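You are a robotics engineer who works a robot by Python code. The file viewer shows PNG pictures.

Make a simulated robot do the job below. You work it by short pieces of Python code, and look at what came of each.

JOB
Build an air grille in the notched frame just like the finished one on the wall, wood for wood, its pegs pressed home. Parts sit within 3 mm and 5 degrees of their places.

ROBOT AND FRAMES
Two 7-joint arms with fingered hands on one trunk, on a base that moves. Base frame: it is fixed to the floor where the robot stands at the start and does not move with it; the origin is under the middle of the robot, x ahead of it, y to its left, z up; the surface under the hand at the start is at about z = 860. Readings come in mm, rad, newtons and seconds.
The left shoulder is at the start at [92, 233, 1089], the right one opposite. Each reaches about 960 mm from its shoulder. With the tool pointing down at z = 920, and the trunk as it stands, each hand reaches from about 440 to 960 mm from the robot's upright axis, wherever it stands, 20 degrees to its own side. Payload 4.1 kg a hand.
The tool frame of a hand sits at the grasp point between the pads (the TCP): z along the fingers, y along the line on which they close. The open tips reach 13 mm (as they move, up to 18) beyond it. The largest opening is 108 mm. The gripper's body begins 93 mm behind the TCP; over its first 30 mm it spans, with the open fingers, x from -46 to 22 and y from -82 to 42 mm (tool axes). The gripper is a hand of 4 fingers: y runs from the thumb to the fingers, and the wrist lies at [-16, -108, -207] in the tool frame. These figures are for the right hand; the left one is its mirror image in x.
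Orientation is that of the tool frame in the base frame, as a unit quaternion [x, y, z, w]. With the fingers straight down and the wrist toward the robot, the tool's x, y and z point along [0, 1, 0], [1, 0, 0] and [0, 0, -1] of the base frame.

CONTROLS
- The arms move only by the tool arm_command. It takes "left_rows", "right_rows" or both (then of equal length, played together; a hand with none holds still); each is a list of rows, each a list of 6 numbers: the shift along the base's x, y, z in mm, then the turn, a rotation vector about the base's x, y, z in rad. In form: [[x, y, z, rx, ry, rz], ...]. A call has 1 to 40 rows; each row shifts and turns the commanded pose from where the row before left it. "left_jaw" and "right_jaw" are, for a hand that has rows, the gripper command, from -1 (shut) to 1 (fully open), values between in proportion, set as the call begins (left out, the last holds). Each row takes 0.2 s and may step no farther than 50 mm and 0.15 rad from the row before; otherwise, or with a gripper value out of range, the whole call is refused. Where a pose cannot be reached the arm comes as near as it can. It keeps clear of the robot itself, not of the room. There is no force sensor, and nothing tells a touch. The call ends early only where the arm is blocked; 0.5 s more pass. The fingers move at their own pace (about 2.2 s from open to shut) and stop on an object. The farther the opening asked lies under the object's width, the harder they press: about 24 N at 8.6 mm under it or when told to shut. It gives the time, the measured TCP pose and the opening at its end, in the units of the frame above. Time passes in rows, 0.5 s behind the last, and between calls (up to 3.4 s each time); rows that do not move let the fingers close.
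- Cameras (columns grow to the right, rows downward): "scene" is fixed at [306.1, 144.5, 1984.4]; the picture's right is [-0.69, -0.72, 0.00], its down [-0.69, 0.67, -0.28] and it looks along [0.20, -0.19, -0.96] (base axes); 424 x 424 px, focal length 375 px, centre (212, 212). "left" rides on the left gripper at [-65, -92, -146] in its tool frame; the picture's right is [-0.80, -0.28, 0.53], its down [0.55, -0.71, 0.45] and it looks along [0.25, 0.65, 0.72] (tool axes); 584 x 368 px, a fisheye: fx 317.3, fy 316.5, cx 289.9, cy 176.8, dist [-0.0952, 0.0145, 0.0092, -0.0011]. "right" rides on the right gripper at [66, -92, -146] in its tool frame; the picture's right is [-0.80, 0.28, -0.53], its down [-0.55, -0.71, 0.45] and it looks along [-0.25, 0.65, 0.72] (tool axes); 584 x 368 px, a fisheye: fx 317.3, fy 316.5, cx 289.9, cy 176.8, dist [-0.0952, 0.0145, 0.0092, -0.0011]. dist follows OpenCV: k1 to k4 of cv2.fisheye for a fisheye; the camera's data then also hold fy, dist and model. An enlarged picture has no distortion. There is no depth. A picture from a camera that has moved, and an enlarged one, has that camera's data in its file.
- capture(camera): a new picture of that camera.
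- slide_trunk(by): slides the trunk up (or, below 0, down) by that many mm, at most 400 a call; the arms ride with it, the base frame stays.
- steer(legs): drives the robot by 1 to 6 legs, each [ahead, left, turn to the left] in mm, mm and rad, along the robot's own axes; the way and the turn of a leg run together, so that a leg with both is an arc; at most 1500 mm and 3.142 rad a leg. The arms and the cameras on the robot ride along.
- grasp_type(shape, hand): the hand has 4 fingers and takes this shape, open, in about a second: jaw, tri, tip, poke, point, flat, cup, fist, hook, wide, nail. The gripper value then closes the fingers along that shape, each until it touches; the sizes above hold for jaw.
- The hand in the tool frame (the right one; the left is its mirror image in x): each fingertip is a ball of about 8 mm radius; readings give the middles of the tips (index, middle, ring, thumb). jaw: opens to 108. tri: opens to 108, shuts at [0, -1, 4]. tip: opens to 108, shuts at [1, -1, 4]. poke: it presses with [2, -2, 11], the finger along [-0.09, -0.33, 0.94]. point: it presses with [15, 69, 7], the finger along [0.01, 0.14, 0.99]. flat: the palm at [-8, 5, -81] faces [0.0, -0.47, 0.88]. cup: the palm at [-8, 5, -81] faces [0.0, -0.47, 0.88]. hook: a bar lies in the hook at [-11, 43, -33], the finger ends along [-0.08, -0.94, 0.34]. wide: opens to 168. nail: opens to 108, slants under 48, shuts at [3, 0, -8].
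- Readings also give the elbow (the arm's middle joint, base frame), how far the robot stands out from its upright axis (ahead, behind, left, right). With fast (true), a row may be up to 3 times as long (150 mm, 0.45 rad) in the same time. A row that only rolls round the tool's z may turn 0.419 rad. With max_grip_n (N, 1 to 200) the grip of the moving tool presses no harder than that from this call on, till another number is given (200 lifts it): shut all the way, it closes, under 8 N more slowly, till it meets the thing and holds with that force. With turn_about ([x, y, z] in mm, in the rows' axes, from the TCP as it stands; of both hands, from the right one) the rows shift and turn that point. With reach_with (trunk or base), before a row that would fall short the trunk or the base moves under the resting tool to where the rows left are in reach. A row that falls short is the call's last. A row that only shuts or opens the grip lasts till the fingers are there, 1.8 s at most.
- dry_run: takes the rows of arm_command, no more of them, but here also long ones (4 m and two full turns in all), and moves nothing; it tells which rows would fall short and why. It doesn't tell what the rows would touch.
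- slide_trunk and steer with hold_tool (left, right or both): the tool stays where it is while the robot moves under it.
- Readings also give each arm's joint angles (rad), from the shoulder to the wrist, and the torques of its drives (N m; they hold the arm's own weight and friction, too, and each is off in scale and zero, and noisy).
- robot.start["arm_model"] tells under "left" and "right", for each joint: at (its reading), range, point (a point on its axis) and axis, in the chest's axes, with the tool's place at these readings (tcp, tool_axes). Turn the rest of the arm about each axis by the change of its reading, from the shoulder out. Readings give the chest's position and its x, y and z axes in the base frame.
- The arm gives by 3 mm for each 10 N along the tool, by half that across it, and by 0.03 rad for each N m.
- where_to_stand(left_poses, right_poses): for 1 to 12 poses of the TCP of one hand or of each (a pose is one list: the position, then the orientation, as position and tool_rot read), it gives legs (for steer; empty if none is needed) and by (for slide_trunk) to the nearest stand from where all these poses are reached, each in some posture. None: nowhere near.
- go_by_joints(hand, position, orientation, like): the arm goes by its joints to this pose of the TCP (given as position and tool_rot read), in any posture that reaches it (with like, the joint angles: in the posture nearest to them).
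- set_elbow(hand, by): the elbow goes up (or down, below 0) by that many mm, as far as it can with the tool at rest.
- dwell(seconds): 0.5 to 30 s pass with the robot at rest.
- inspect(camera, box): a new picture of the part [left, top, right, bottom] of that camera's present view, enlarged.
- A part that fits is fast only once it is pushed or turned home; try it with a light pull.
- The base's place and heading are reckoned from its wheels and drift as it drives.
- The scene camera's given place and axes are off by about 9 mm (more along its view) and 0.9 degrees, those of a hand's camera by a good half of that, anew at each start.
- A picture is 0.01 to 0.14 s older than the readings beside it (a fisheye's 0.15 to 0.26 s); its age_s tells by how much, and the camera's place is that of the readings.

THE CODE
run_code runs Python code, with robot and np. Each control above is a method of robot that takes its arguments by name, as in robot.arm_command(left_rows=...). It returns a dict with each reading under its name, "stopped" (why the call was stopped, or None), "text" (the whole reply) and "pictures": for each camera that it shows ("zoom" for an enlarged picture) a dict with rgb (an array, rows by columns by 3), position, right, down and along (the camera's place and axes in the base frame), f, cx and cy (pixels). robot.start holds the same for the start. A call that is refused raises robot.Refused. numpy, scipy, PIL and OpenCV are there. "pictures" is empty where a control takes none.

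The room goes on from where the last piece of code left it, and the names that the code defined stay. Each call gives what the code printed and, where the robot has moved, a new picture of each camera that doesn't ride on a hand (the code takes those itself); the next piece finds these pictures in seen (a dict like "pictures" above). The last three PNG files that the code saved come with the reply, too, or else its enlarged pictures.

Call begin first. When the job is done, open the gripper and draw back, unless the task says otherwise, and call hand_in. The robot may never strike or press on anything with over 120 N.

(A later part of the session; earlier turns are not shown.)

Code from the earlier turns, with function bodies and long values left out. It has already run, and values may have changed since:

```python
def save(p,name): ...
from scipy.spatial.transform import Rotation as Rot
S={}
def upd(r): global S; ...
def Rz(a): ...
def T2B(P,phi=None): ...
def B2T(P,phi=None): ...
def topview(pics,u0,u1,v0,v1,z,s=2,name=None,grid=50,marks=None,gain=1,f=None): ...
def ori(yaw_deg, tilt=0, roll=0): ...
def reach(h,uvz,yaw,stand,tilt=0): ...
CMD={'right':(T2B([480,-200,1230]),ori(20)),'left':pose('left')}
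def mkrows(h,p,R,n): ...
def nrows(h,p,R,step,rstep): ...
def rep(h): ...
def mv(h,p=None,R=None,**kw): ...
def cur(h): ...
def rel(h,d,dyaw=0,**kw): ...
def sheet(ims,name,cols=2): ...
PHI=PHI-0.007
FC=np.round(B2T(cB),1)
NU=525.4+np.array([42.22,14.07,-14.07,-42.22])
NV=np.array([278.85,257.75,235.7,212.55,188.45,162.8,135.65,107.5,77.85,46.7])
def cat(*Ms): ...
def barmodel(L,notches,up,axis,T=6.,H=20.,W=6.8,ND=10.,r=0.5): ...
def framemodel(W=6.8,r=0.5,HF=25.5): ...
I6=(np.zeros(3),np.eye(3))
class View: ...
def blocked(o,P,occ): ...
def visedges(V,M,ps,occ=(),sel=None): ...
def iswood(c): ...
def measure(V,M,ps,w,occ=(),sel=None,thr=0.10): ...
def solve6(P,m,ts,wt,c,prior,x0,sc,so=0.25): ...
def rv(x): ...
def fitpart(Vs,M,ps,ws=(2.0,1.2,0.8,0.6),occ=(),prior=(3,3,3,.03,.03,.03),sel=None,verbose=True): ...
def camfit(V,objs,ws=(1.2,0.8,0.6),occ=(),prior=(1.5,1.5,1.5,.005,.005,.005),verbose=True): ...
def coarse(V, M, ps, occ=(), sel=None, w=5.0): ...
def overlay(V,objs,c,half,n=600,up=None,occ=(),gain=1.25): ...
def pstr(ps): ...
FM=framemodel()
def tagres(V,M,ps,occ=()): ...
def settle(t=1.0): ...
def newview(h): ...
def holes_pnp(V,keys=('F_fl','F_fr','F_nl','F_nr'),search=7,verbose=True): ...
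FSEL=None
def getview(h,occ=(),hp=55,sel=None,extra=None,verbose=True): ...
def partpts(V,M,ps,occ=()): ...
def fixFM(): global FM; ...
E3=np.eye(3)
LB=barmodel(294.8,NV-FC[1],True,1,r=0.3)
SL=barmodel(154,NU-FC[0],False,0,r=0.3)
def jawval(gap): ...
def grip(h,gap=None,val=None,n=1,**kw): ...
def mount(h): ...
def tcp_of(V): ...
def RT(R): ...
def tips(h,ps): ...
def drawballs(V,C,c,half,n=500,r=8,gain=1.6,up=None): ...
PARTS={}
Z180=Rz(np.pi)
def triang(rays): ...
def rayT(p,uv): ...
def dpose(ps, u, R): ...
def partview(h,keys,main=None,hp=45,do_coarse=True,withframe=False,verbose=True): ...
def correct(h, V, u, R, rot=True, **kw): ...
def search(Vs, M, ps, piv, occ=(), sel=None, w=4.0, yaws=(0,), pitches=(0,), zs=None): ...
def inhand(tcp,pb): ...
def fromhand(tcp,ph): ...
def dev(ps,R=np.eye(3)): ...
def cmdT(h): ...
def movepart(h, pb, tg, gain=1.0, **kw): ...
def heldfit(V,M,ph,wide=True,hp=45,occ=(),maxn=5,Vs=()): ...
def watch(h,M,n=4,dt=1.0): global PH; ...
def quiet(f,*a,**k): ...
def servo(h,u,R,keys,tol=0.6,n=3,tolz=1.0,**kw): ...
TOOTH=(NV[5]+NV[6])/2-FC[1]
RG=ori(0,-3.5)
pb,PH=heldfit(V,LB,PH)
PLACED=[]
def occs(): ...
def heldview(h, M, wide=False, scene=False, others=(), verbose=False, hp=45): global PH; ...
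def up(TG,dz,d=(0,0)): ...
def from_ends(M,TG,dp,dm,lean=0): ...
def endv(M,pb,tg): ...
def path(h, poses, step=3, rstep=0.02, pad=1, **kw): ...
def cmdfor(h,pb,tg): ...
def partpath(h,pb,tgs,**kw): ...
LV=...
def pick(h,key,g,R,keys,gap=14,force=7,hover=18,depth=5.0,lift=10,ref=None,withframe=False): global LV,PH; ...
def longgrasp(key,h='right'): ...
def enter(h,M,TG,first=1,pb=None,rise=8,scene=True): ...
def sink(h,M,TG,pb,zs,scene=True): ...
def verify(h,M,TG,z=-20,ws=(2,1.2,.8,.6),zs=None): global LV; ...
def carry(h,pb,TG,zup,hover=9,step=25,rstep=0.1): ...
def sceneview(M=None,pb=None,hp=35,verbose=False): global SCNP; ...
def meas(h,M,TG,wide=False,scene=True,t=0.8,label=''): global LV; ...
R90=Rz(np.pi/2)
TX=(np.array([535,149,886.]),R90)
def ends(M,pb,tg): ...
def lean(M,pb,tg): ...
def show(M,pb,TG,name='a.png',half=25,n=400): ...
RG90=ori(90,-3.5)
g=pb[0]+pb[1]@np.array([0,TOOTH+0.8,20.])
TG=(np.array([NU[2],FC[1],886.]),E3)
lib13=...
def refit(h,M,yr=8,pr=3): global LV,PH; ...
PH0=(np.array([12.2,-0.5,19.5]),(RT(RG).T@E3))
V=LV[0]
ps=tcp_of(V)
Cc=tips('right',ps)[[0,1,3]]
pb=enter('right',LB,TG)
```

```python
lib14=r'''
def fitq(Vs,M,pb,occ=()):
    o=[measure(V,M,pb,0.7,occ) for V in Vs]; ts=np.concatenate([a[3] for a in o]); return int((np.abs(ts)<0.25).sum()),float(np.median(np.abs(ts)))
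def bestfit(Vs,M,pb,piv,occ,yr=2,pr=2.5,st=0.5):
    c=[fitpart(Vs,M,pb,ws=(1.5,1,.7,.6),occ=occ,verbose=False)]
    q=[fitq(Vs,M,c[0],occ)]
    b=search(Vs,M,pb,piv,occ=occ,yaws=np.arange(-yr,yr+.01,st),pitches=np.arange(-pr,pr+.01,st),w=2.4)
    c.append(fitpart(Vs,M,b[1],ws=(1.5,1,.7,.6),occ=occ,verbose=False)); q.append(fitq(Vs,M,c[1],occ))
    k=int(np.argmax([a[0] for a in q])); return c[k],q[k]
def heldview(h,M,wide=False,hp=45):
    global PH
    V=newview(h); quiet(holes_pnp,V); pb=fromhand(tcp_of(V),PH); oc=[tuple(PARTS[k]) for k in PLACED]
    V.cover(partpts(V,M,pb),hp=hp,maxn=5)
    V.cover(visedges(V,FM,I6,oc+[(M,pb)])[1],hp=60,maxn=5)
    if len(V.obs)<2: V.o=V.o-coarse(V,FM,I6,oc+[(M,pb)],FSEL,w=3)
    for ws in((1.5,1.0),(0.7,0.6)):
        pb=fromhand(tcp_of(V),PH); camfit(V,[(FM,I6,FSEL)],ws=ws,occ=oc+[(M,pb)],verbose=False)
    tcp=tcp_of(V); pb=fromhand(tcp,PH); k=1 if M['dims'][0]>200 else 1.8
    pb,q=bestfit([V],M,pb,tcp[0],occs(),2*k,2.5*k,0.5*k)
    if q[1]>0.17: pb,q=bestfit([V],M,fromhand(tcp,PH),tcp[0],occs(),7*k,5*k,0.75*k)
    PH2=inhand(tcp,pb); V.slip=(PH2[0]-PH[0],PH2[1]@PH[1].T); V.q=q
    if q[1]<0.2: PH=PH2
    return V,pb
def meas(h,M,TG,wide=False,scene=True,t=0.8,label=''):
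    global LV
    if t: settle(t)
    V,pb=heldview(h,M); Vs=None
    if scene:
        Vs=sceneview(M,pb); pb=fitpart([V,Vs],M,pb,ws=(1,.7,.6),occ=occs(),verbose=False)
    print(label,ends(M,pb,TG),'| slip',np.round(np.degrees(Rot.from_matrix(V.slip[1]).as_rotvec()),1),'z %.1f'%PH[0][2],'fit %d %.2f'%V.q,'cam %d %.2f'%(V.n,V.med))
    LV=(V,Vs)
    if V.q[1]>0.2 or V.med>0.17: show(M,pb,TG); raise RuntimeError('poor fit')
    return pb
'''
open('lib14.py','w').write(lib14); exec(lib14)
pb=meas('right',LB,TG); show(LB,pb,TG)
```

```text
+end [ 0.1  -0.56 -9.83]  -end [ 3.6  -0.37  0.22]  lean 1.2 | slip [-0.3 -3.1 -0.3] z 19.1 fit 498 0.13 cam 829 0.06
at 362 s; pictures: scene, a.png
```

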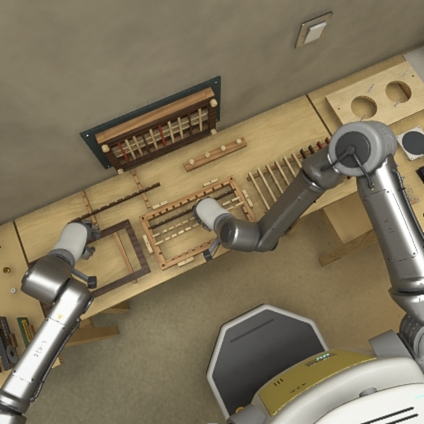

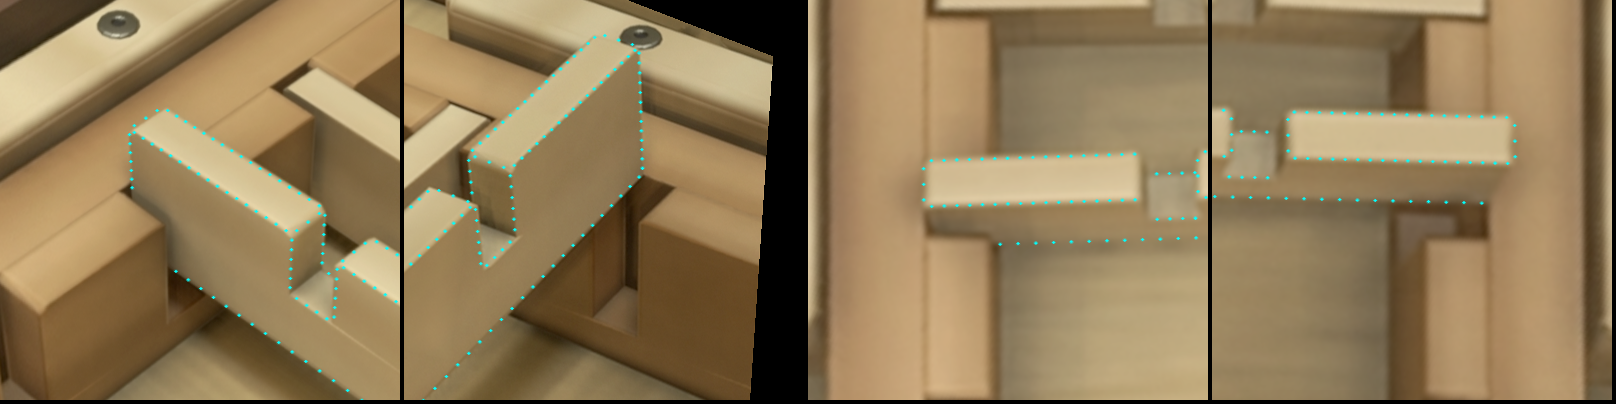

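```python
pb=enter('right',LB,TG,pb=pb); show(LB,pb,TG)
```

```text
slide +end [ 0.42  0.48 -3.38]  -end [-0.94  0.52  1.17]  lean -0.1 | slip [-0.4  0.7  0.5] z 19.1 fit 486 0.14 cam 868 0.06
in2 +end [ 0.09  0.51 -4.92]  -end [-0.47  0.52 -3.35]  lean -1.2 | slip [-0.7 -0.3 -0.2] z 19.0 fit 484 0.14 cam 812 0.06
at 367 s; pictures: scene, a.png
```

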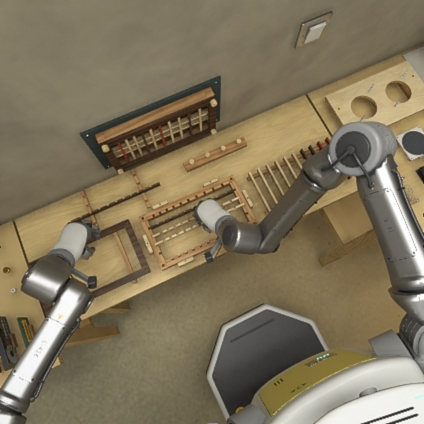

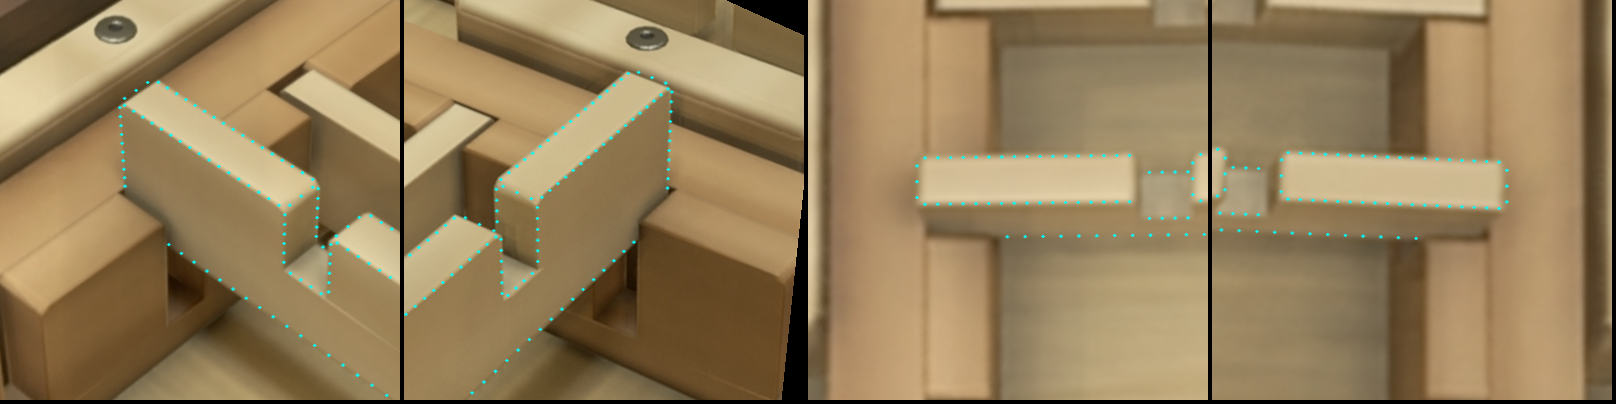

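```python
pb=sink('right',LB,TG,pb,[-11,-16])
grip('right',12,n=3); rel('right',(0,0,25),step=6)
pb=verify('right',LB,TG); show(LB,pb,TG)
```

```text
sink +end [ -0.6    0.48 -11.24]  -end [ -0.64   0.48 -11.89]  lean 1.9 | slip [1.2 0.2 0.6] z 19.1 fit 496 0.11 cam 827 0.06
sink +end [  0.33  -0.7  -18.7 ]  -end [ -0.25  -0.66 -13.91]  lean 0.2 | slip [ 0.5 -0.9  0.3] z 19.3 fit 427 0.10 cam 828 0.06
right gap 11.4 [[9.8, 14.0, 4.3], [-9.2, 12.1, 3.8], [-27.6, -5.4, -68.0], [0.5, -13.6, 2.9]]
right cmd [509.6 152.2 912.5] meas [509.5 151.4 913.2] rot [ 4.31 -4.64  9.77] dRot [ 0.16 -0.03 -0.13] gap 13.3
  fit n [630, 355] med 0.078 sd [0.04 0.03 0.05 0.04 0.1  0.02]
  seated: +end [  0.09   0.33 -19.98]  -end [  0.36   0.33 -20.18]  lean 0.3
at 375 s; pictures: scene, a.png
```

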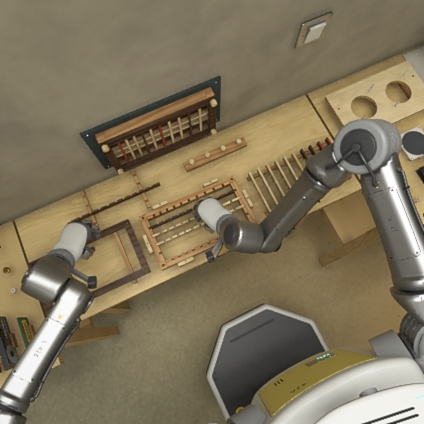

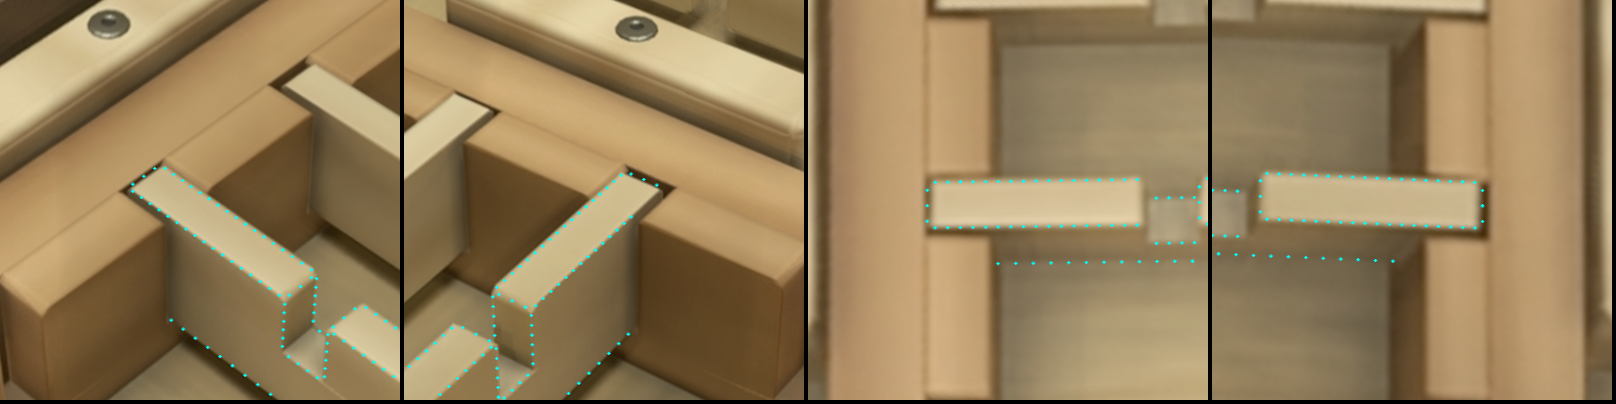

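```python
PARTS['LlL'][1]=pb; PLACED.append('LlL')
lib15=r'''
def heldfit(V,M,ph,hp=45,maxn=5):
    tcp=tcp_of(V); pb=fromhand(tcp,ph); V.cover(partpts(V,M,pb),hp=hp,maxn=maxn); k=1 if M['dims'][0]>200 else 1.8
    p1,q=bestfit([V],M,pb,tcp[0],(),3*k,1.5*k,0.75*k)
    if q[1]>0.15:
        for y in(-6,6):
            dR=Rz(np.radians(y)); V.cover(partpts(V,M,(tcp[0]+dR@(pb[0]-tcp[0]),dR@pb[1])),hp=50,maxn=2)
        p1,q=bestfit([V],M,pb,tcp[0],(),10.5,3*k,0.75*k)
    print('  fit',q)
    if q[1]>0.2: raise RuntimeError('poor fit')
    return p1,inhand(tcp,p1)
'''
open('lib15.py','w').write(lib15); exec(lib15)
mv('right',[cur('right')[0],cur('right')[1],950],step=15); mv('right',(540,-140,980),RG90,step=30)
pb=PARTS['LdL'][1]; g=pb[0]+pb[1]@np.array([0,TOOTH-0.3,20.]); print(g)
mv('left',[g[0]-15,g[1]+5,930],RG,step=25)
pb=pick('left','LdL',g,RG,['LdL'],depth=5,lift=14,withframe=True)
print(dev(pb,Z180))
sheet([overlay(LV[0],[(LB,pb)],pb[0]+d,45,n=400) for d in[(0,0,10),(0,-110,10)]],'b.png')
```

```text
right cmd [509.6 152.2 950. ] meas [509.5 148.3 952. ] rot [ 4.31 -4.64  9.61] dRot [ 0.16 -0.02 -0.29] gap 13.3
right cmd [ 540. -140.  980.] meas [ 540.7 -145.   980.9] rot [ 2.76 -2.91 89.66] dRot [ 0.12 -0.09 -0.31] gap 13.3
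[690.17  381.592 884.055]
left cmd [675.2 386.6 930. ] meas [681.9 386.  930.7] rot [ 0.04 -3.69 -0.1 ] dRot [ 0.04 -0.19 -0.1 ] gap 17.5
left gap 12.9 [[-9.8, 14.5, 5.1], [9.7, 14.5, 4.2], [27.3, -7.6, -60.9], [0.0, -15.5, 3.4]]
  servo err [ 6.15  2.84 -1.94] [-0.14 -0.75 -0.27] n 716 med 0.13
  servo err [-0.88  0.18  0.86] [ 0.08 -0.32  0.23] n 709 med 0.14
  servo err [-0.87 -0.31 -0.53] [-0.    0.51 -0.09] n 702 med 0.12
left gap 0.0 [[-8.8, 7.7, 4.9], [9.6, 8.8, 4.4], [27.2, -6.8, -66.9], [-1.1, -8.3, 2.6]]
  fit (532, 0.1143758317340537)
  in hand [-12.2  -1.   18.6] change [ 0.73 -0.87  0.11] rot [-0.22  2.02 -0.78] gap 0.0
[688.44 369.04 879.52] rot [2.21 0.4  1.03]
at 391 s; pictures: scene, b.png
```

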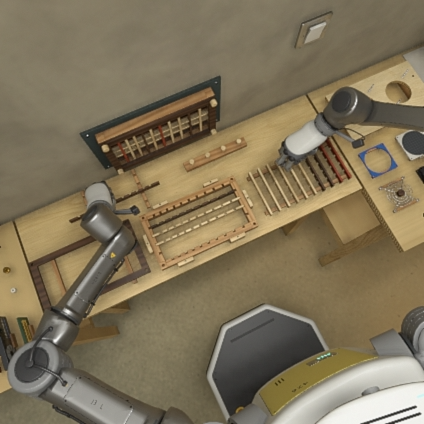

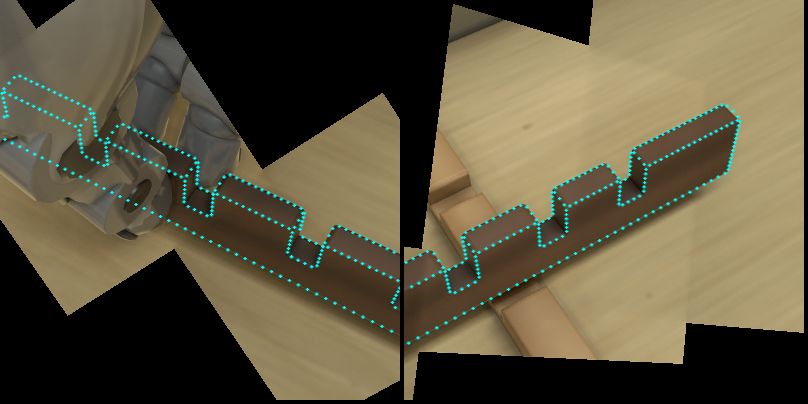

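```python
cs=[cmdfor('left',pb,t) for t in[(np.r_[pb[0][0]-5,pb[0][1],925],Z180),(np.array([600,365,925.]),Z180),(np.array([540,200,925.]),Z180),up(TX,39),up(TX,14)]]
path('left',cs[:1],step=10,pad=0); path('left',cs[1:3],step=20,pad=0); path('left',cs[3:4],step=20,rstep=0.07,pad=0); path('left',cs[4:],step=8)
pb=meas('left',LB,TX)
for z in(5,2):
    partpath('left',pb,[up(TX,z)]); pb=meas('left',LB,TX)
partpath('left',pb,[up(TX,-0.7)],step=1.5); pb=meas('left',LB,TX)
show(LB,pb,TX)
```

```text
+end [ 3.64 12.59 13.81]  -end [ 3.34 -0.32 10.48]  lean -2.3 | slip [ 2.1 -0.3  2.9] z 18.6 fit 484 0.08 cam 769 0.11
 +end [-1.62  0.62  5.99]  -end [-1.63 -0.44  6.64]  lean 0.1 | slip [ 0.1 -0.   0. ] z 18.6 fit 493 0.09 cam 550 0.11
 +end [ 1.44 -1.71 -0.3 ]  -end [ 1.42 -0.46  3.61]  lean 0.4 | slip [-0.4  0.7 -0.4] z 18.7 fit 485 0.07 cam 693 0.12
 +end [-0.09  1.21  0.3 ]  -end [-0.11 -1.71  0.06]  lean -0.5 | slip [ 0.5 -0.1  0.8] z 18.4 fit 493 0.07 cam 594 0.11
at 410 s; pictures: scene, a.png
```

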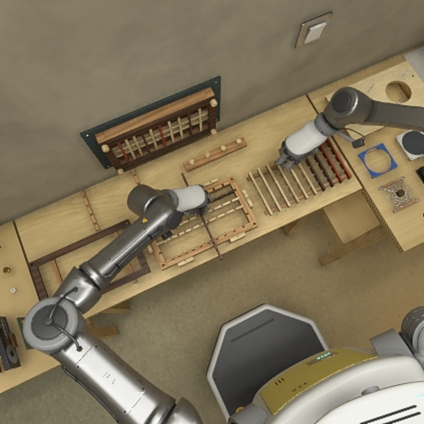

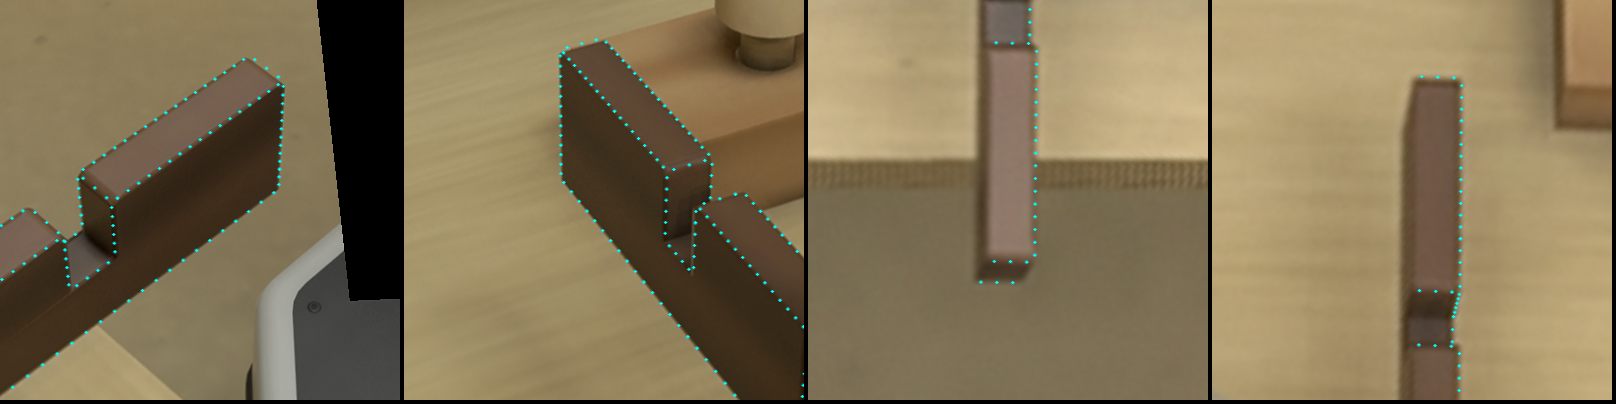

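```python
grip('left',18,n=3); rel('left',(0,0,28),step=7)
pb=verify('left',LB,(np.r_[pb[0][:2],886],Rz(np.arctan2(pb[1][1,0],pb[1][0,0]))),z=0,ws=(2.5,2,1.2,.8,.6)); PARTS['LdL'][1]=pb; print(dev(pb,R90))
mv('left',(540,250,970),ori(-90,-3.5),step=25); mv('left',(560,450,1000),ori(-30,-3.5))
g=pb[0]+pb[1]@np.array([0,TOOTH-0.5,20.]); print(g)
mv('right',[g[0],g[1]-3,950],RG90,step=30)
pb=pick('right','LdL',g,RG90,['LdL'],depth=5,lift=12,withframe=True)
print(dev(pb,R90),S['right_joint angles'])
sheet([overlay(LV[0],[(LB,pb)],pb[0]+d,45,n=400) for d in[(0,0,10),(-110,0,10)]],'b.png')
```

```text
left gap 16.1 [[-10.4, 16.9, 5.0], [9.0, 16.2, 3.6], [26.4, -7.4, -59.6], [0.0, -16.5, 3.2]]
left cmd [542.2 148.3 932.4] meas [548.1 150.4 931.8] rot [ -5.59  -1.93 -88.39] dRot [-0.17 -0.03  0.01] gap 16.1
  fit n [585, 183] med 0.080 sd [0.03 0.04 0.06 0.11 0.04 0.02]
  seated: +end [0.03 0.04 0.48]  -end [ 0.03 -0.07 -0.01]  lean -0.7
[534.93 148.73 886.23] rot [ 0.66  0.09 -0.59]
left cmd [540. 250. 970.] meas [543.9 250.  969.6] rot [ -2.56  -2.7  -89.72] dRot [ 0.14 -0.08  0.26] gap 16.1
left cmd [ 560.  450. 1000.] meas [564.6 452.5 998.8] rot [ -0.85  -3.38 -29.93] dRot [0.07 0.02 0.06] gap 16.1
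[548.438 148.361 906.208]
right cmd [548.4 145.4 950. ] meas [549.4 143.4 953.1] rot [ 2.91 -2.71 89.54] dRot [ 0.08  0.14 -0.42] gap 13.4
right gap 15.1 [[9.7, 14.4, 3.8], [-9.6, 15.0, 3.4], [-26.8, -7.7, -59.3], [-1.0, -15.0, 3.4]]
  servo err [ 1.45 -2.98  1.52] [0.09 0.11 0.03] n 1086 med 0.13
  servo err [ 0.06  0.48 -0.14] [0.12 0.13 0.02] n 1083 med 0.14
  servo err [0.45 1.53 0.06] [-0.18 -0.2   0.06] n 1101 med 0.12
  servo err [0.12 0.2  0.29] [-0.03  0.26  0.03] n 1098 med 0.12
right gap 3.3 [[10.5, 7.4, 3.2], [-8.1, 8.0, 4.4], [-26.6, -7.4, -64.2], [1.2, -10.4, 3.3]]
  fit (508, 0.06594466567802762)
  in hand [13.7 -2.7 19. ] change [ 0.12 -1.75 -0.35] rot [ 0.7  -0.39 -1.05] gap 3.0
[534.23 145.03 897.93] rot [-0.01 -0.36  0.13] [1.67, 0.668, -2.105, 1.515, -0.162, 0.41, 1.635]
at 432 s; pictures: scene, b.png
```

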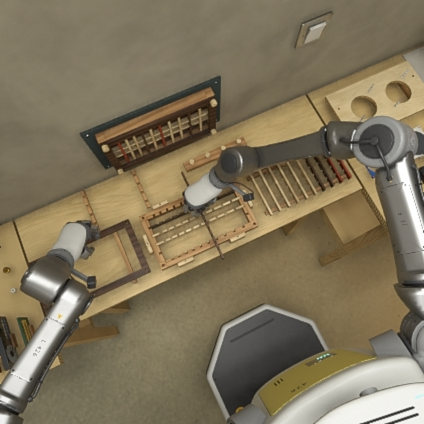

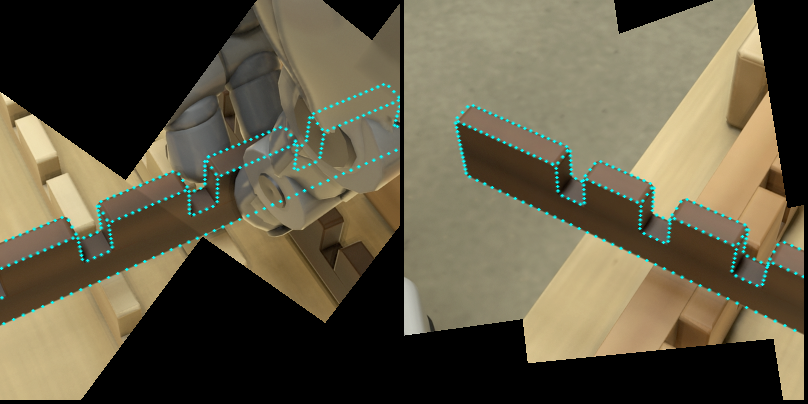

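```python
TG=(np.array([NU[3],FC[1],886.]),E3)
path('right',[cmdfor('right',pb,(np.r_[pb[0][:2],925],pb[1]))],step=10); pb=(np.r_[pb[0][:2],925],pb[1])
print(B2T(S['right_elbow']))
r=upd(robot.set_elbow(hand='right',by=-100)); print(S['right_joint angles'],B2T(S['right_elbow']),rep('right'))
def dry(h,poses,step=25,rstep=0.1):
    keep=CMD[h]; rows=[]
    for p,R in poses:
        pB=T2B(p); RB=Rot.from_matrix(Rz(PHI)@R); rows+=mkrows(h,pB,RB,nrows(h,pB,RB,step,rstep)); CMD[h]=(pB,RB)
    CMD[h]=keep; print(robot.dry_run(**{h+'_rows':rows[:40]})['text'][:400],len(rows))
dry('right',[cmdfor('right',pb,up(TG,39)),cmdfor('right',pb,up(TG,-20))])
```

```text
[ 398.022 -214.362 1314.8  ]
[1.407, 0.714, -1.553, 1.396, -0.953, 0.723, 2.203] [ 395.074 -252.866 1213.3  ] right cmd [546.5 149.3 942.8] meas [547.1 148.2 944.9] rot [ 2.81 -2.64 89.53] dRot [-0.    0.17 -0.33] gap 2.6
every row is in reach
right fingertips at the last pose, as now bent (base frame): [[520.0, -11.0, 881.0], [515.0, -31.0, 882.0], [492.0, -41.0, 956.0], [501.0, -14.0, 882.0]] 19
at 435 s; pictures: scene
```

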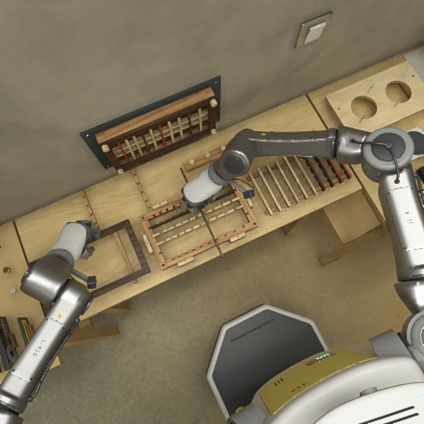

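```python
for f,y in((0,90),(0.33,60),(0.66,30),(1,0)):
    t=(np.r_[pb[0][:2]*(1-f)+np.array([510,160])*f,940],Rz(np.radians(y)))
    path('right',[cmdfor('right',pb,t)],step=12,rstep=0.05); pb=t; print(S['right_joint angles'],rep('right'))
```

```text
[1.429, 0.724, -1.55, 1.407, -0.942, 0.737, 2.213] right cmd [546.6 149.3 957.8] meas [547.9 148.5 958.6] rot [ 2.88 -2.53 89.66] dRot [-0.04 -0.08 -0.07] gap 2.7
[1.859, 0.705, -2.145, 1.655, -1.045, 0.133, 3.04] right cmd [539.1 147.5 957.8] meas [541.7 144.9 959.9] rot [ 2.33 -3.14 59.45] dRot [ 0.26  0.   -0.28] gap 2.5
[2.18, 0.452, -2.564, 2.002, 0.026, -0.456, 2.742] right cmd [525.4 148.  957.8] meas [527.5 143.6 958.2] rot [ 1.21 -3.29 29.43] dRot [ 0.    0.04 -0.32] gap 2.5
[2.173, 0.38, -2.368, 2.14, 0.756, -0.857, 2.634] right cmd [514.3 147.6 957.8] meas [516.4 144.7 960.1] rot [ 0.04 -3.69 -0.67] dRot [-0.25 -0.2  -0.43] gap 2.5
at 444 s; pictures: scene
```

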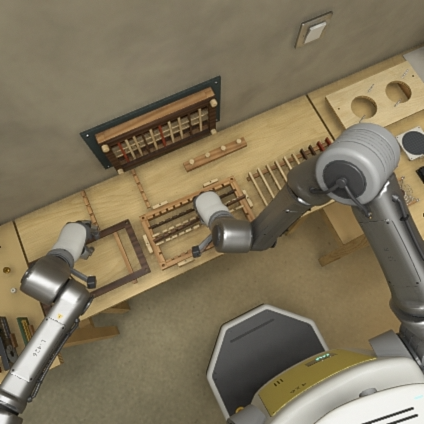

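```python
print(B2T(S['right_elbow']))
r=upd(robot.set_elbow(hand='right',by=-200)); print(S['right_joint angles'],B2T(S['right_elbow']),rep('right'))
carry('right',pb,TG,940,hover=16)
pb=enter('right',LB,TG); show(LB,pb,TG); print(S['right_joint angles'])
```

```text
[ 355.517  -65.307 1444.2  ]
[1.522, 0.604, -1.656, 2.147, 0.719, -1.504, 2.035] [ 410.727 -203.276 1240.3  ] right cmd [514.3 147.6 957.8] meas [516.6 145.2 960. ] rot [ 0.1  -3.6  -0.67] dRot [-0.19 -0.11 -0.43] gap 2.5
start +end [-2.48 -0.59  9.67]  -end [ 8.79 -0.2  19.85]  lean 1.0 | slip [ 1.1 -1.2 -2.2] z 19.6 fit 523 0.10 cam 872 0.06
aim +end [-0.02 -2.3   4.13]  -end [ 0.5  -2.21 11.72]  lean 0.2 | slip [ 0.4 -0.  -0.1] z 19.4 fit 519 0.09 cam 883 0.07
in1 +end [-0.33 -2.75 -4.38]  -end [-0.75 -2.63  4.19]  lean -0.0 | slip [-0.4 -0.   0.1] z 19.5 fit 496 0.08 cam 892 0.06
slide +end [-0.37  0.16 -5.38]  -end [-0.16  0.3   3.7 ]  lean 0.6 | slip [ 0.8 -0.2 -0. ] z 19.3 fit 493 0.09 cam 897 0.06
in2 +end [  0.01  -0.1  -10.95]  -end [-2.74  0.14  0.41]  lean -1.0 | slip [-1.2 -2.1  0.2] z 20.0 fit 492 0.09 cam 887 0.06
slide +end [ 0.13  0.52 -4.22]  -end [3.54 0.64 3.43]  lean -0.1 | slip [ 0.1  0.1 -0.6] z 20.1 fit 509 0.08 cam 909 0.06
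slide +end [ 0.33  0.38 -1.78]  -end [-0.    0.39 -0.24]  lean -0.1 | slip [-0.   1.2  0.3] z 19.8 fit 497 0.08 cam 883 0.06
slide +end [ 0.63  0.66 -2.81]  -end [0.41 0.69 1.55]  lean -0.2 | slip [-0.1  0.7  0.1] z 19.6 fit 499 0.08 cam 903 0.07
in2 +end [-0.27  0.66 -3.56]  -end [ 0.01  0.66 -4.81]  lean -0.2 | slip [-0.4  0.6 -0.1] z 19.3 fit 486 0.08 cam 872 0.06
[1.403, 0.545, -1.73, 2.157, 0.562, -1.555, 2.162]
at 468 s; pictures: scene, a.png
```

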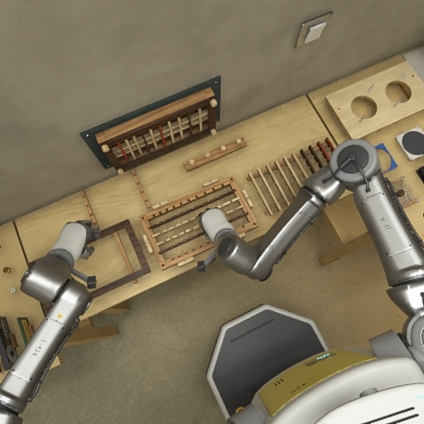

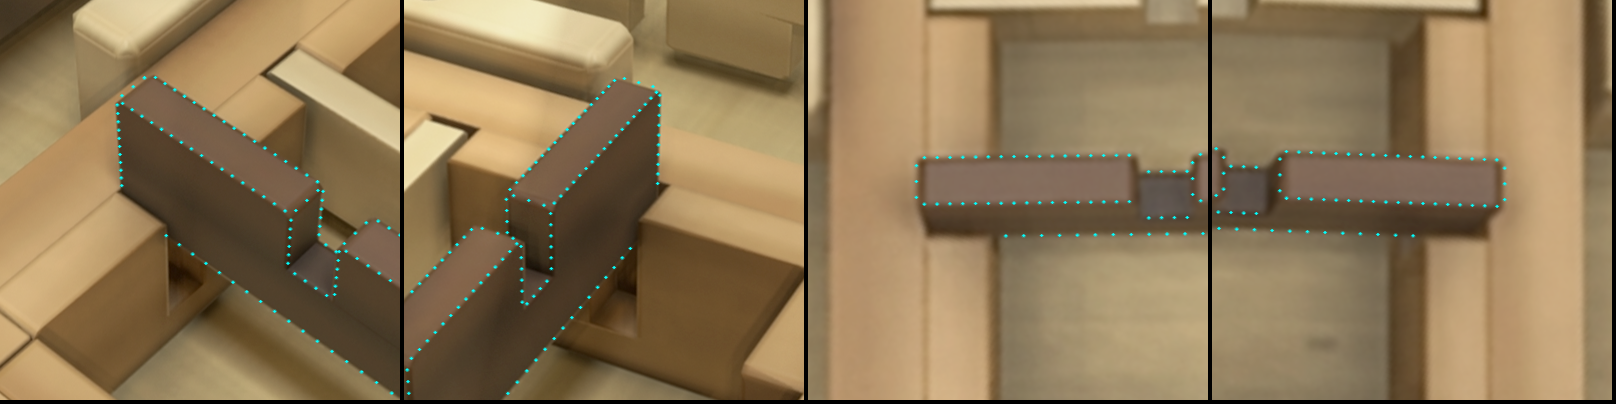

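```python
pb=sink('right',LB,TG,pb,[-11,-17])
grip('right',11,n=3); rel('right',(0,0,25),step=6)
pb=verify('right',LB,TG); PARTS['LdL'][1]=pb; PLACED.append('LdL')
mv('right',[500,cur('right')[1],950],step=15); mv('right',(530,-100,960),RG90,step=25,rstep=0.08); print(S['right_joint angles'],B2T(S['right_elbow']))
settle(); Vs=sceneview(verbose=True); V=getview('right',occ=[tuple(PARTS[k]) for k in PLACED])
for k,row in zip(PLACED,range(4)):
    T_=(np.array([NU[row],FC[1],886.]),E3); oc=[(FM,I6)]+[tuple(PARTS[j]) for j in PLACED if j!=k]
    PARTS[k][1]=fitpart([V,Vs],LB,up(T_,-20),occ=oc,verbose=False); print(k,ends(LB,PARTS[k][1],T_))
topview(Vs.allpics(),425,625,-10,335,886,3.5,'a.png',grid=0);
```

```text
sink +end [ 0.67  0.58 -8.97]  -end [  0.05   0.61 -12.82]  lean -0.3 | slip [-0.2  0.5  0.2] z 19.2 fit 451 0.10 cam 913 0.07
sink +end [ -0.33  -0.14 -18.94]  -end [ -0.61  -0.11 -15.05]  lean 0.5 | slip [ 0.6 -0.6 -0.1] z 19.4 fit 475 0.09 cam 907 0.07
right gap 11.7 [[9.2, 12.5, 4.7], [-9.3, 13.0, 4.2], [-26.9, -6.7, -60.5], [0.4, -13.8, 2.9]]
right cmd [483.  150.4 912.5] meas [482.4 147.9 913.6] rot [ 1.41 -3.55 -2.9 ] dRot [ 0.15 -0.   -0.37] gap 11.7
  fit n [570, 369] med 0.105 sd [0.04 0.03 0.07 0.04 0.1  0.02]
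  seated: +end [ -0.38   0.08 -20.46]  -end [ -0.69   0.08 -20.1 ]  lean 0.9
right cmd [500.  150.4 950. ] meas [499.6 147.9 950.7] rot [ 1.38 -3.38 -2.8 ] dRot [ 0.13  0.16 -0.27] gap 11.7
right cmd [ 530. -100.  960.] meas [ 528.8 -101.7  962. ] rot [ 2.51 -3.05 89.41] dRot [ 0.04 -0.33 -0.57] gap 11.8
[1.899, 1.089, -2.552, 1.745, 0.206, 0.627, 1.026] [ 310.323 -341.827 1386.6  ]
  cam scene n 832 med 0.096 d [-0.5 -2.5  0. ] [-0.    0.    0.41] sd [0.22 0.24 0.09]
  holes ['F_fl', 'F_nl', 'F_nr']
  cam right n 823 med 0.090 d [ 2.7 -2.4  0.1] [-0.07  0.    0.31] sd [0.12 0.08 0.14]
LdR +end [ -0.8   -0.76 -19.92]  -end [ -0.7   -0.76 -19.94]  lean 4.6
LlR +end [ -0.26  -0.57 -20.49]  -end [ -0.24  -0.57 -20.45]  lean 2.4
LlL +end [  0.23   0.54 -20.47]  -end [  0.46   0.54 -20.52]  lean 0.4
LdL +end [ -0.42  -0.2  -19.77]  -end [ -0.47  -0.2  -20.  ]  lean 0.5
at 483 s; pictures: scene, a.png
```

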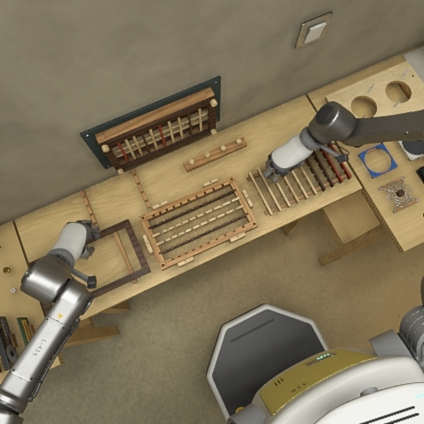

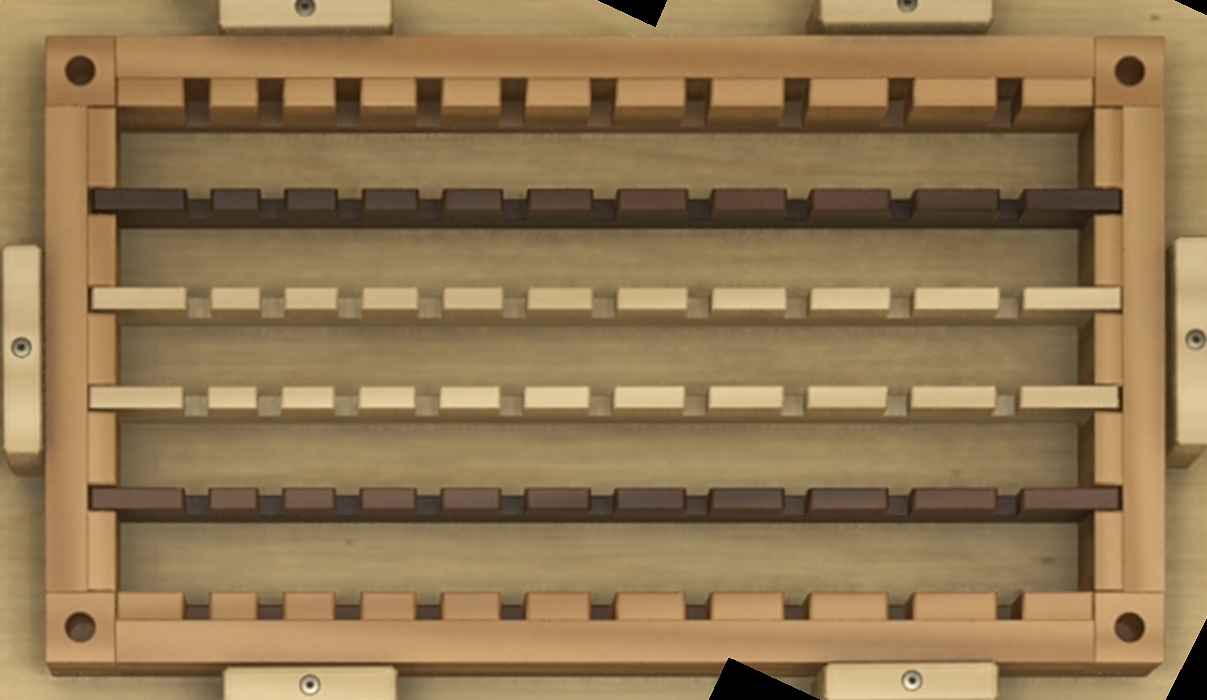

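```python
for k,row in zip(PLACED,range(4)):
    t=PARTS[k][1][0]; PARTS[k][1]=(np.array([NU[row]+np.clip(t[0]-NU[row],-.3,.3)*(row>1),t[1],866.]),E3)
mv('right',(500,-100,1100),RG90,step=25)
st=B2T(S['chest position']); q,e,mg,pts=reach('right',(500,-100,1100),90,st,tilt=-3.5); print(q,e,mg)
r=upd(robot.go_by_joints(hand='right',position=list(T2B([500,-100,1100])),orientation=list(RG90.as_quat()),like=list(q))); CMD['right']=(T2B([500,-100,1100]),RG90)
print(r['stopped'],S['right_joint angles'],B2T(S['right_elbow']),rep('right'))
mv('right',(525,-52,940),RG90,step=25); print(S['right_joint angles'],B2T(S['right_elbow']))
```

```text
right cmd [ 500. -100. 1100.] meas [ 499.   -99.4 1102.4] rot [ 2.76 -2.91 89.66] dRot [ 0.12 -0.09 -0.31] gap 11.8
[ 1.031  1.197 -0.628  1.968  2.029 -1.319 -0.589] 4.0177740786683906e-13 0.5447954986253056
None [0.997, 1.206, -0.586, 1.991, 2.018, -1.326, -0.572] [ 257.691 -434.219 1204.6  ] right cmd [ 500. -100. 1100.] meas [ 499.9  -99.2 1098.9] rot [ 2.88 -2.53 90.  ] dRot [-0.05  0.22  0.03] gap 11.8
right cmd [525. -52. 940.] meas [523.5 -52.5 939.5] rot [ 2.88 -2.53 90.  ] dRot [-0.05  0.22  0.03] gap 11.8
[0.84, 0.995, -0.757, 1.927, 1.717, -1.168, -0.644] [ 276.545 -395.581 1113.6  ]
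at 490 s; pictures: scene
```

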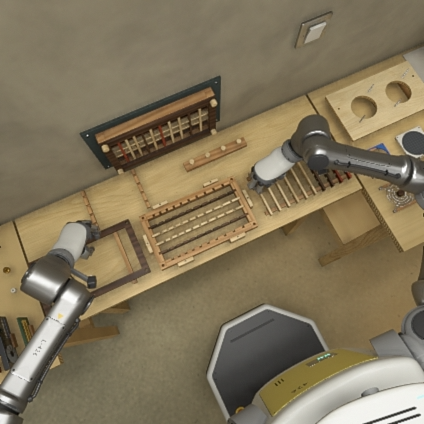

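```python
def slatkeys(i): return ['S%d'%j for j in range(i,min(i+3,10))]
def pickslat(i):
    k='S%d'%i; pb=PARTS[k][1]; g=pb[0]+[-0.3,0.3,20]
    return pick('right',k,g,RG90,slatkeys(i),gap=13,depth=4.3,lift=16)
pb=pickslat(0); print(dev(pb))
sheet([overlay(LV[0],[(SL,pb)],pb[0]+d,45,n=400) for d in[(-40,0,10),(50,0,10)]],'b.png'); save(LV[0].base,'a.png')
```

```text
right gap 13.2 [[8.8, 14.3, 5.0], [-9.6, 13.2, 4.3], [-26.6, -8.0, -59.6], [0.1, -15.2, 2.8]]
  servo err [ 2.41 -1.27 -1.23] [ 0.3   0.03 -0.1 ] n 807 med 0.08
  servo err [-0.27 -0.29  0.51] [ 0.3   0.01 -0.11] n 797 med 0.07
  servo err [-1.9   0.77 -0.13] [-0.4  -0.15 -0.12] n 776 med 0.09
  servo err [ 0.39 -0.29  0.04] [0.2  0.17 0.42] n 790 med 0.09
right gap 3.4 [[11.0, 6.0, 4.0], [-8.8, 8.7, 3.5], [-26.6, -8.2, -66.1], [1.4, -10.3, 2.7]]
  fit (194, 0.0590893271342547)
  in hand [ 0.3 -2.  20.1] change [ 0.22 -0.72  0.45] rot [-2.21  0.44 -2.93] gap 2.0
[525.46 -49.79 880.52] rot [2.05 0.45 3.04]
at 501 s; pictures: scene, b.png, a.png
```

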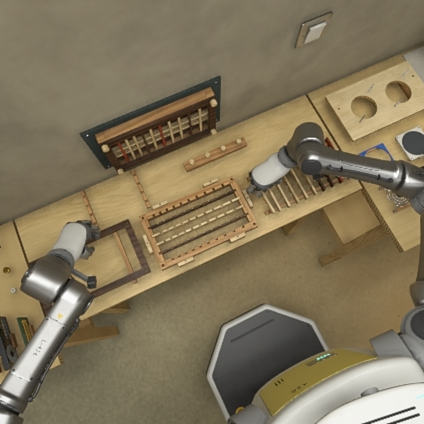

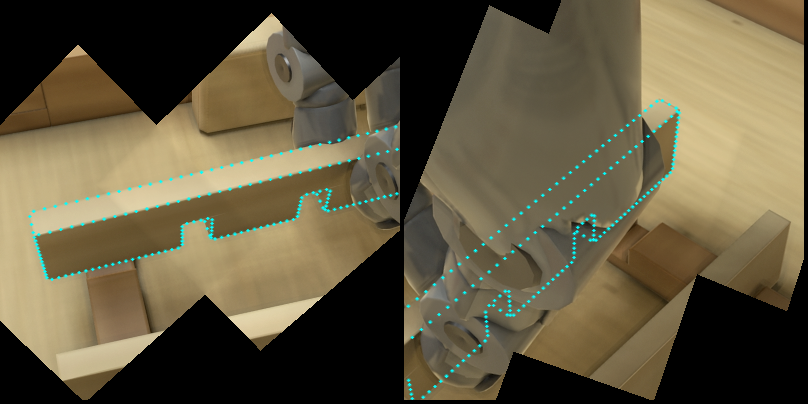

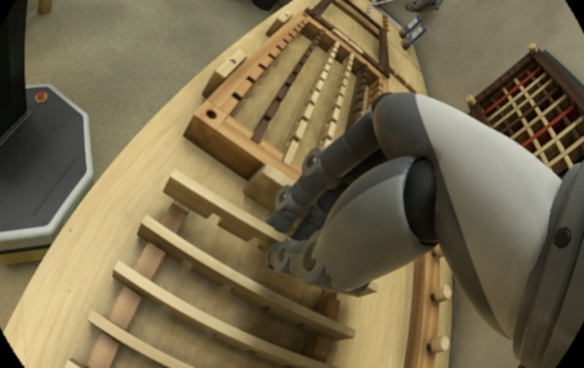

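```python
lib16=r'''
def enter(h,M,TG,first=1,pb=None,rise=8,scene=True,shift=2.5,d1=5,d2=4):
    ax=M['dims'][3]; al=TG[1]@np.eye(3)[ax]; ac=np.eye(3)[1-ax]; Z=np.array([0,0,1.]); al=al*first
    def P(c1,z1,c2,z2,s):
        e1=ac*c1+Z*z1+al*s; e2=ac*c2+Z*z2+al*s
        return from_ends(M,TG,*((e1,e2) if first>0 else (e2,e1)))
    def st(pb):
        a,b=endv(M,pb,TG); a,b=(a,b) if first>0 else (b,a); return a@ac,a[2],b@ac,b[2],a@al
    def go(tgs,label):
        nonlocal pb
        partpath(h,pb,tgs); pb=meas(h,M,TG,scene=scene,label=label)
        if np.abs(np.degrees(Rot.from_matrix(LV[0].slip[1]).as_rotvec())).max()>7: raise RuntimeError('check')
        return st(pb)
    def both(): return z1<-1.5 and z2<-1.5 and abs(c1)<1.3 and abs(c2)<1.3
    if pb is None: pb=meas(h,M,TG,scene=scene,label='start')
    c1,z1,c2,z2,s=st(pb)
    for attempt in range(4):
        if z1<-1.0 and abs(c1)<1.3: break
        for i in range(4):
            if abs(c1)<1.2 and abs(c2)<2.2 and -shift-1.3<s<-shift+1.3 and 0.5<z1<6 and abs(lean(M,pb,TG))<2.5: break
            c1,z1,c2,z2,s=go([P(0,3,0,3+rise,-shift)],'aim')
        c1,z1,c2,z2,s=go([P(c,z,0,z+rise,-shift) for c,z in[(0,1.5),(0,0),(.9,-.8),(-.9,-1.8),(0,-2.8)]],'in1')
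    else: raise RuntimeError('first end not in')
    for attempt in range(5):
        if both(): return pb
        for i in range(4):
            if z1<-2.0 and s>-0.3 and abs(c2)<1.3 and z2<6: break
            c1,z1,c2,z2,s=go([P(0,-d1,0,3,min(s,0)),P(0,-d1,0,2.5,0.7)],'slide')
            if both(): return pb
        if z1>-1.2: raise RuntimeError('first end came out')
        c1,z1,c2,z2,s=go([P(0,-d1,c,z,0.5) for c,z in[(0,1),(0,0),(.9,-1),(-.9,-2.3),(0,-d2)]],'in2')
    if both(): return pb
    raise RuntimeError('second end not in')
def slot(j): return (np.array([FC[0],NV[j],886.]),E3)
'''
open('lib16.py','w').write(lib16); exec(lib16)
TG=slot(4); carry('right',pb,TG,915,hover=10)
pb=meas('right',SL,TG); show(SL,pb,TG); save(LV[0].base,'b.png')
```

```text
+end [-1.15  3.66  5.12]  -end [-0.95 -3.6   8.23]  lean -1.1 | slip [ 0.7  1.1 -2.5] z 22.8 fit 171 0.10 cam 508 0.08
at 507 s; pictures: scene, a.png, b.png
```

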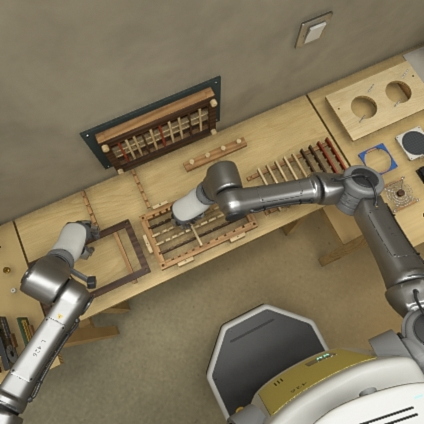

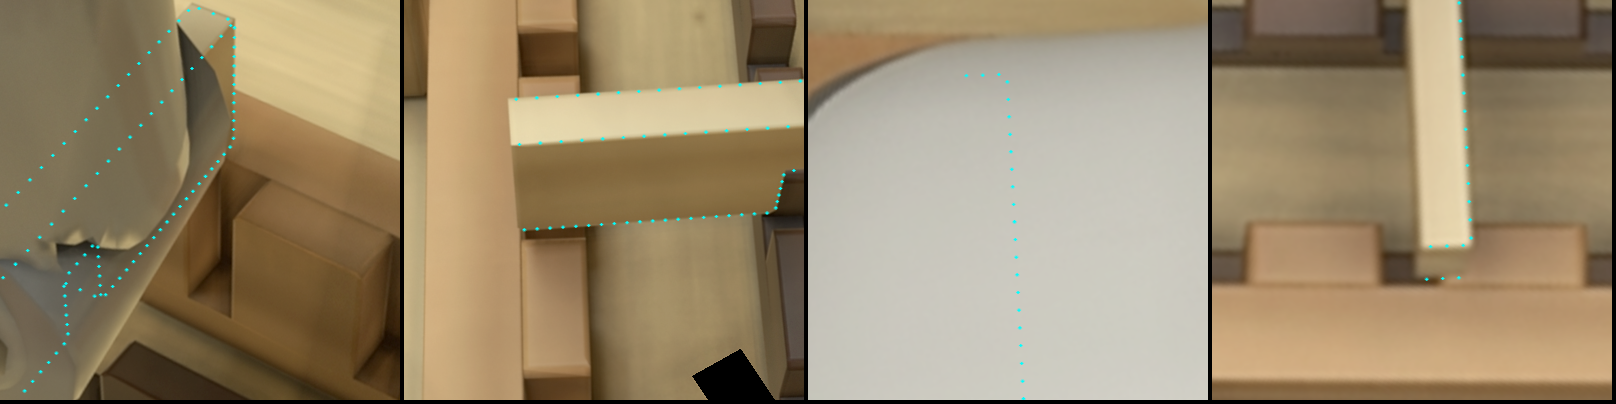

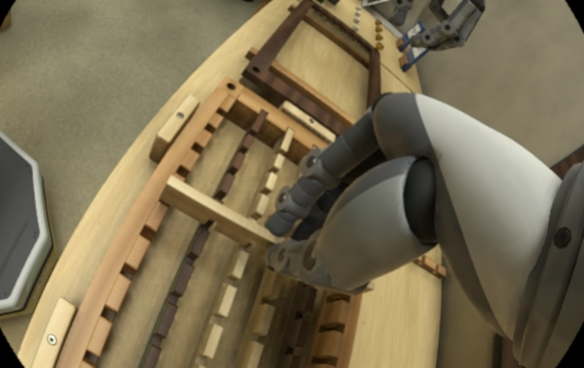

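```python
mv('left',(600,400,960),ori(-90,-20),step=25); settle()
lib17=r'''
OBS={'h':None}
def obsview(M,pb,hp=40):
    h=OBS['h']; oc=[tuple(PARTS[k]) for k in PLACED]+[(M,pb)]; V=newview(h)
    if OBS.get('pose') is None: quiet(holes_pnp,V); ws=(1.5,1,.7,.6)
    else: V.o,V.M=[a.copy() for a in OBS['pose']]; ws=(1.2,.8,.6)
    V.cover(partpts(V,M,pb),hp=hp,maxn=3); V.cover(visedges(V,FM,I6,oc)[1],hp=60,maxn=4)
    camfit(V,[(FM,I6,FSEL)],ws=ws,occ=oc,verbose=False)
    OBS['pose']=(V.o.copy(),V.M.copy()) if V.med<0.15 else None
    return V
def meas(h,M,TG,wide=False,scene=True,t=0.8,label=''):
    global LV,PH
    if t: settle(t)
    V,pb=heldview(h,M); Vs=[V]
    if scene: Vs.append(sceneview(M,pb))
    if OBS['h']:
        W=obsview(M,pb)
        if W.med<0.15: Vs.append(W)
        else: print('  observer lost',W.med)
    pb=fitpart(Vs,M,pb,ws=(2,1.4,1,.7,.6),occ=occs(),verbose=False); q=[fitq([W],M,pb,occs()) for W in Vs]
    if q[0][1]<0.2: PH=inhand(tcp_of(V),pb)
    print(label,ends(M,pb,TG),'| slip',np.round(np.degrees(Rot.from_matrix(V.slip[1]).as_rotvec()),1),'z %.1f'%PH[0][2],'fit',' '.join('%d/%.2f'%a for a in q),'cam %.2f'%V.med)
    LV=Vs
    if q[0][1]>0.22 or V.med>0.17: show(M,pb,TG); raise RuntimeError('poor fit')
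    return pb
def show(M,pb,TG,name='a.png',half=25,n=330):
    L,T,H,ax=M['dims']; e=TG[1][:,ax]*(L/2-10); ims=[]
    for W in LV:
        if W is None: continue
        for s in(1,-1):
            if W.cam=='scene' and ax==0 and s==1 and len(LV)>2: continue
            ims.append(overlay(W,[(M,pb)],TG[0]+s*e+[0,0,3],half,n,up=T2B([1,0,0]) if W.cam=='scene' else None,occ=occs()))
    sheet([i for i in ims if (i.sum(2)>0).mean()>0.2],name,5)
'''
open('lib17.py','w').write(lib17); exec(lib17)
OBS={'h':'left','pose':None}
pb=meas('right',SL,TG); show(SL,pb,TG)
ps=tcp_of(LV[0]); Cc=tips('right',ps)[[0,1,3]]; print((Cc-pb[0])@pb[1])
sheet([drawballs(LV[2],Cc,Cc.mean(0),30),np.asarray(LV[2].base['rgb'])],'b.png')
```

```text
left cmd [600. 400. 960.] meas [606.2 401.6 958.9] rot [-15.73 -15.6  -88.79] dRot [0.03 0.11 0.2 ] gap 16.1
 +end [-0.95  3.59  5.76]  -end [-0.79 -3.28  7.54]  lean -1.0 | slip [ 0. -0.  0.] z 22.9 fit 198/0.12 30/0.18 222/0.14 cam 0.07
[[-8.707  9.71  19.766]
 [ 9.894 10.146 19.971]
 [-1.34  -8.787 19.79 ]]
at 512 s; pictures: scene, a.png, b.png
```

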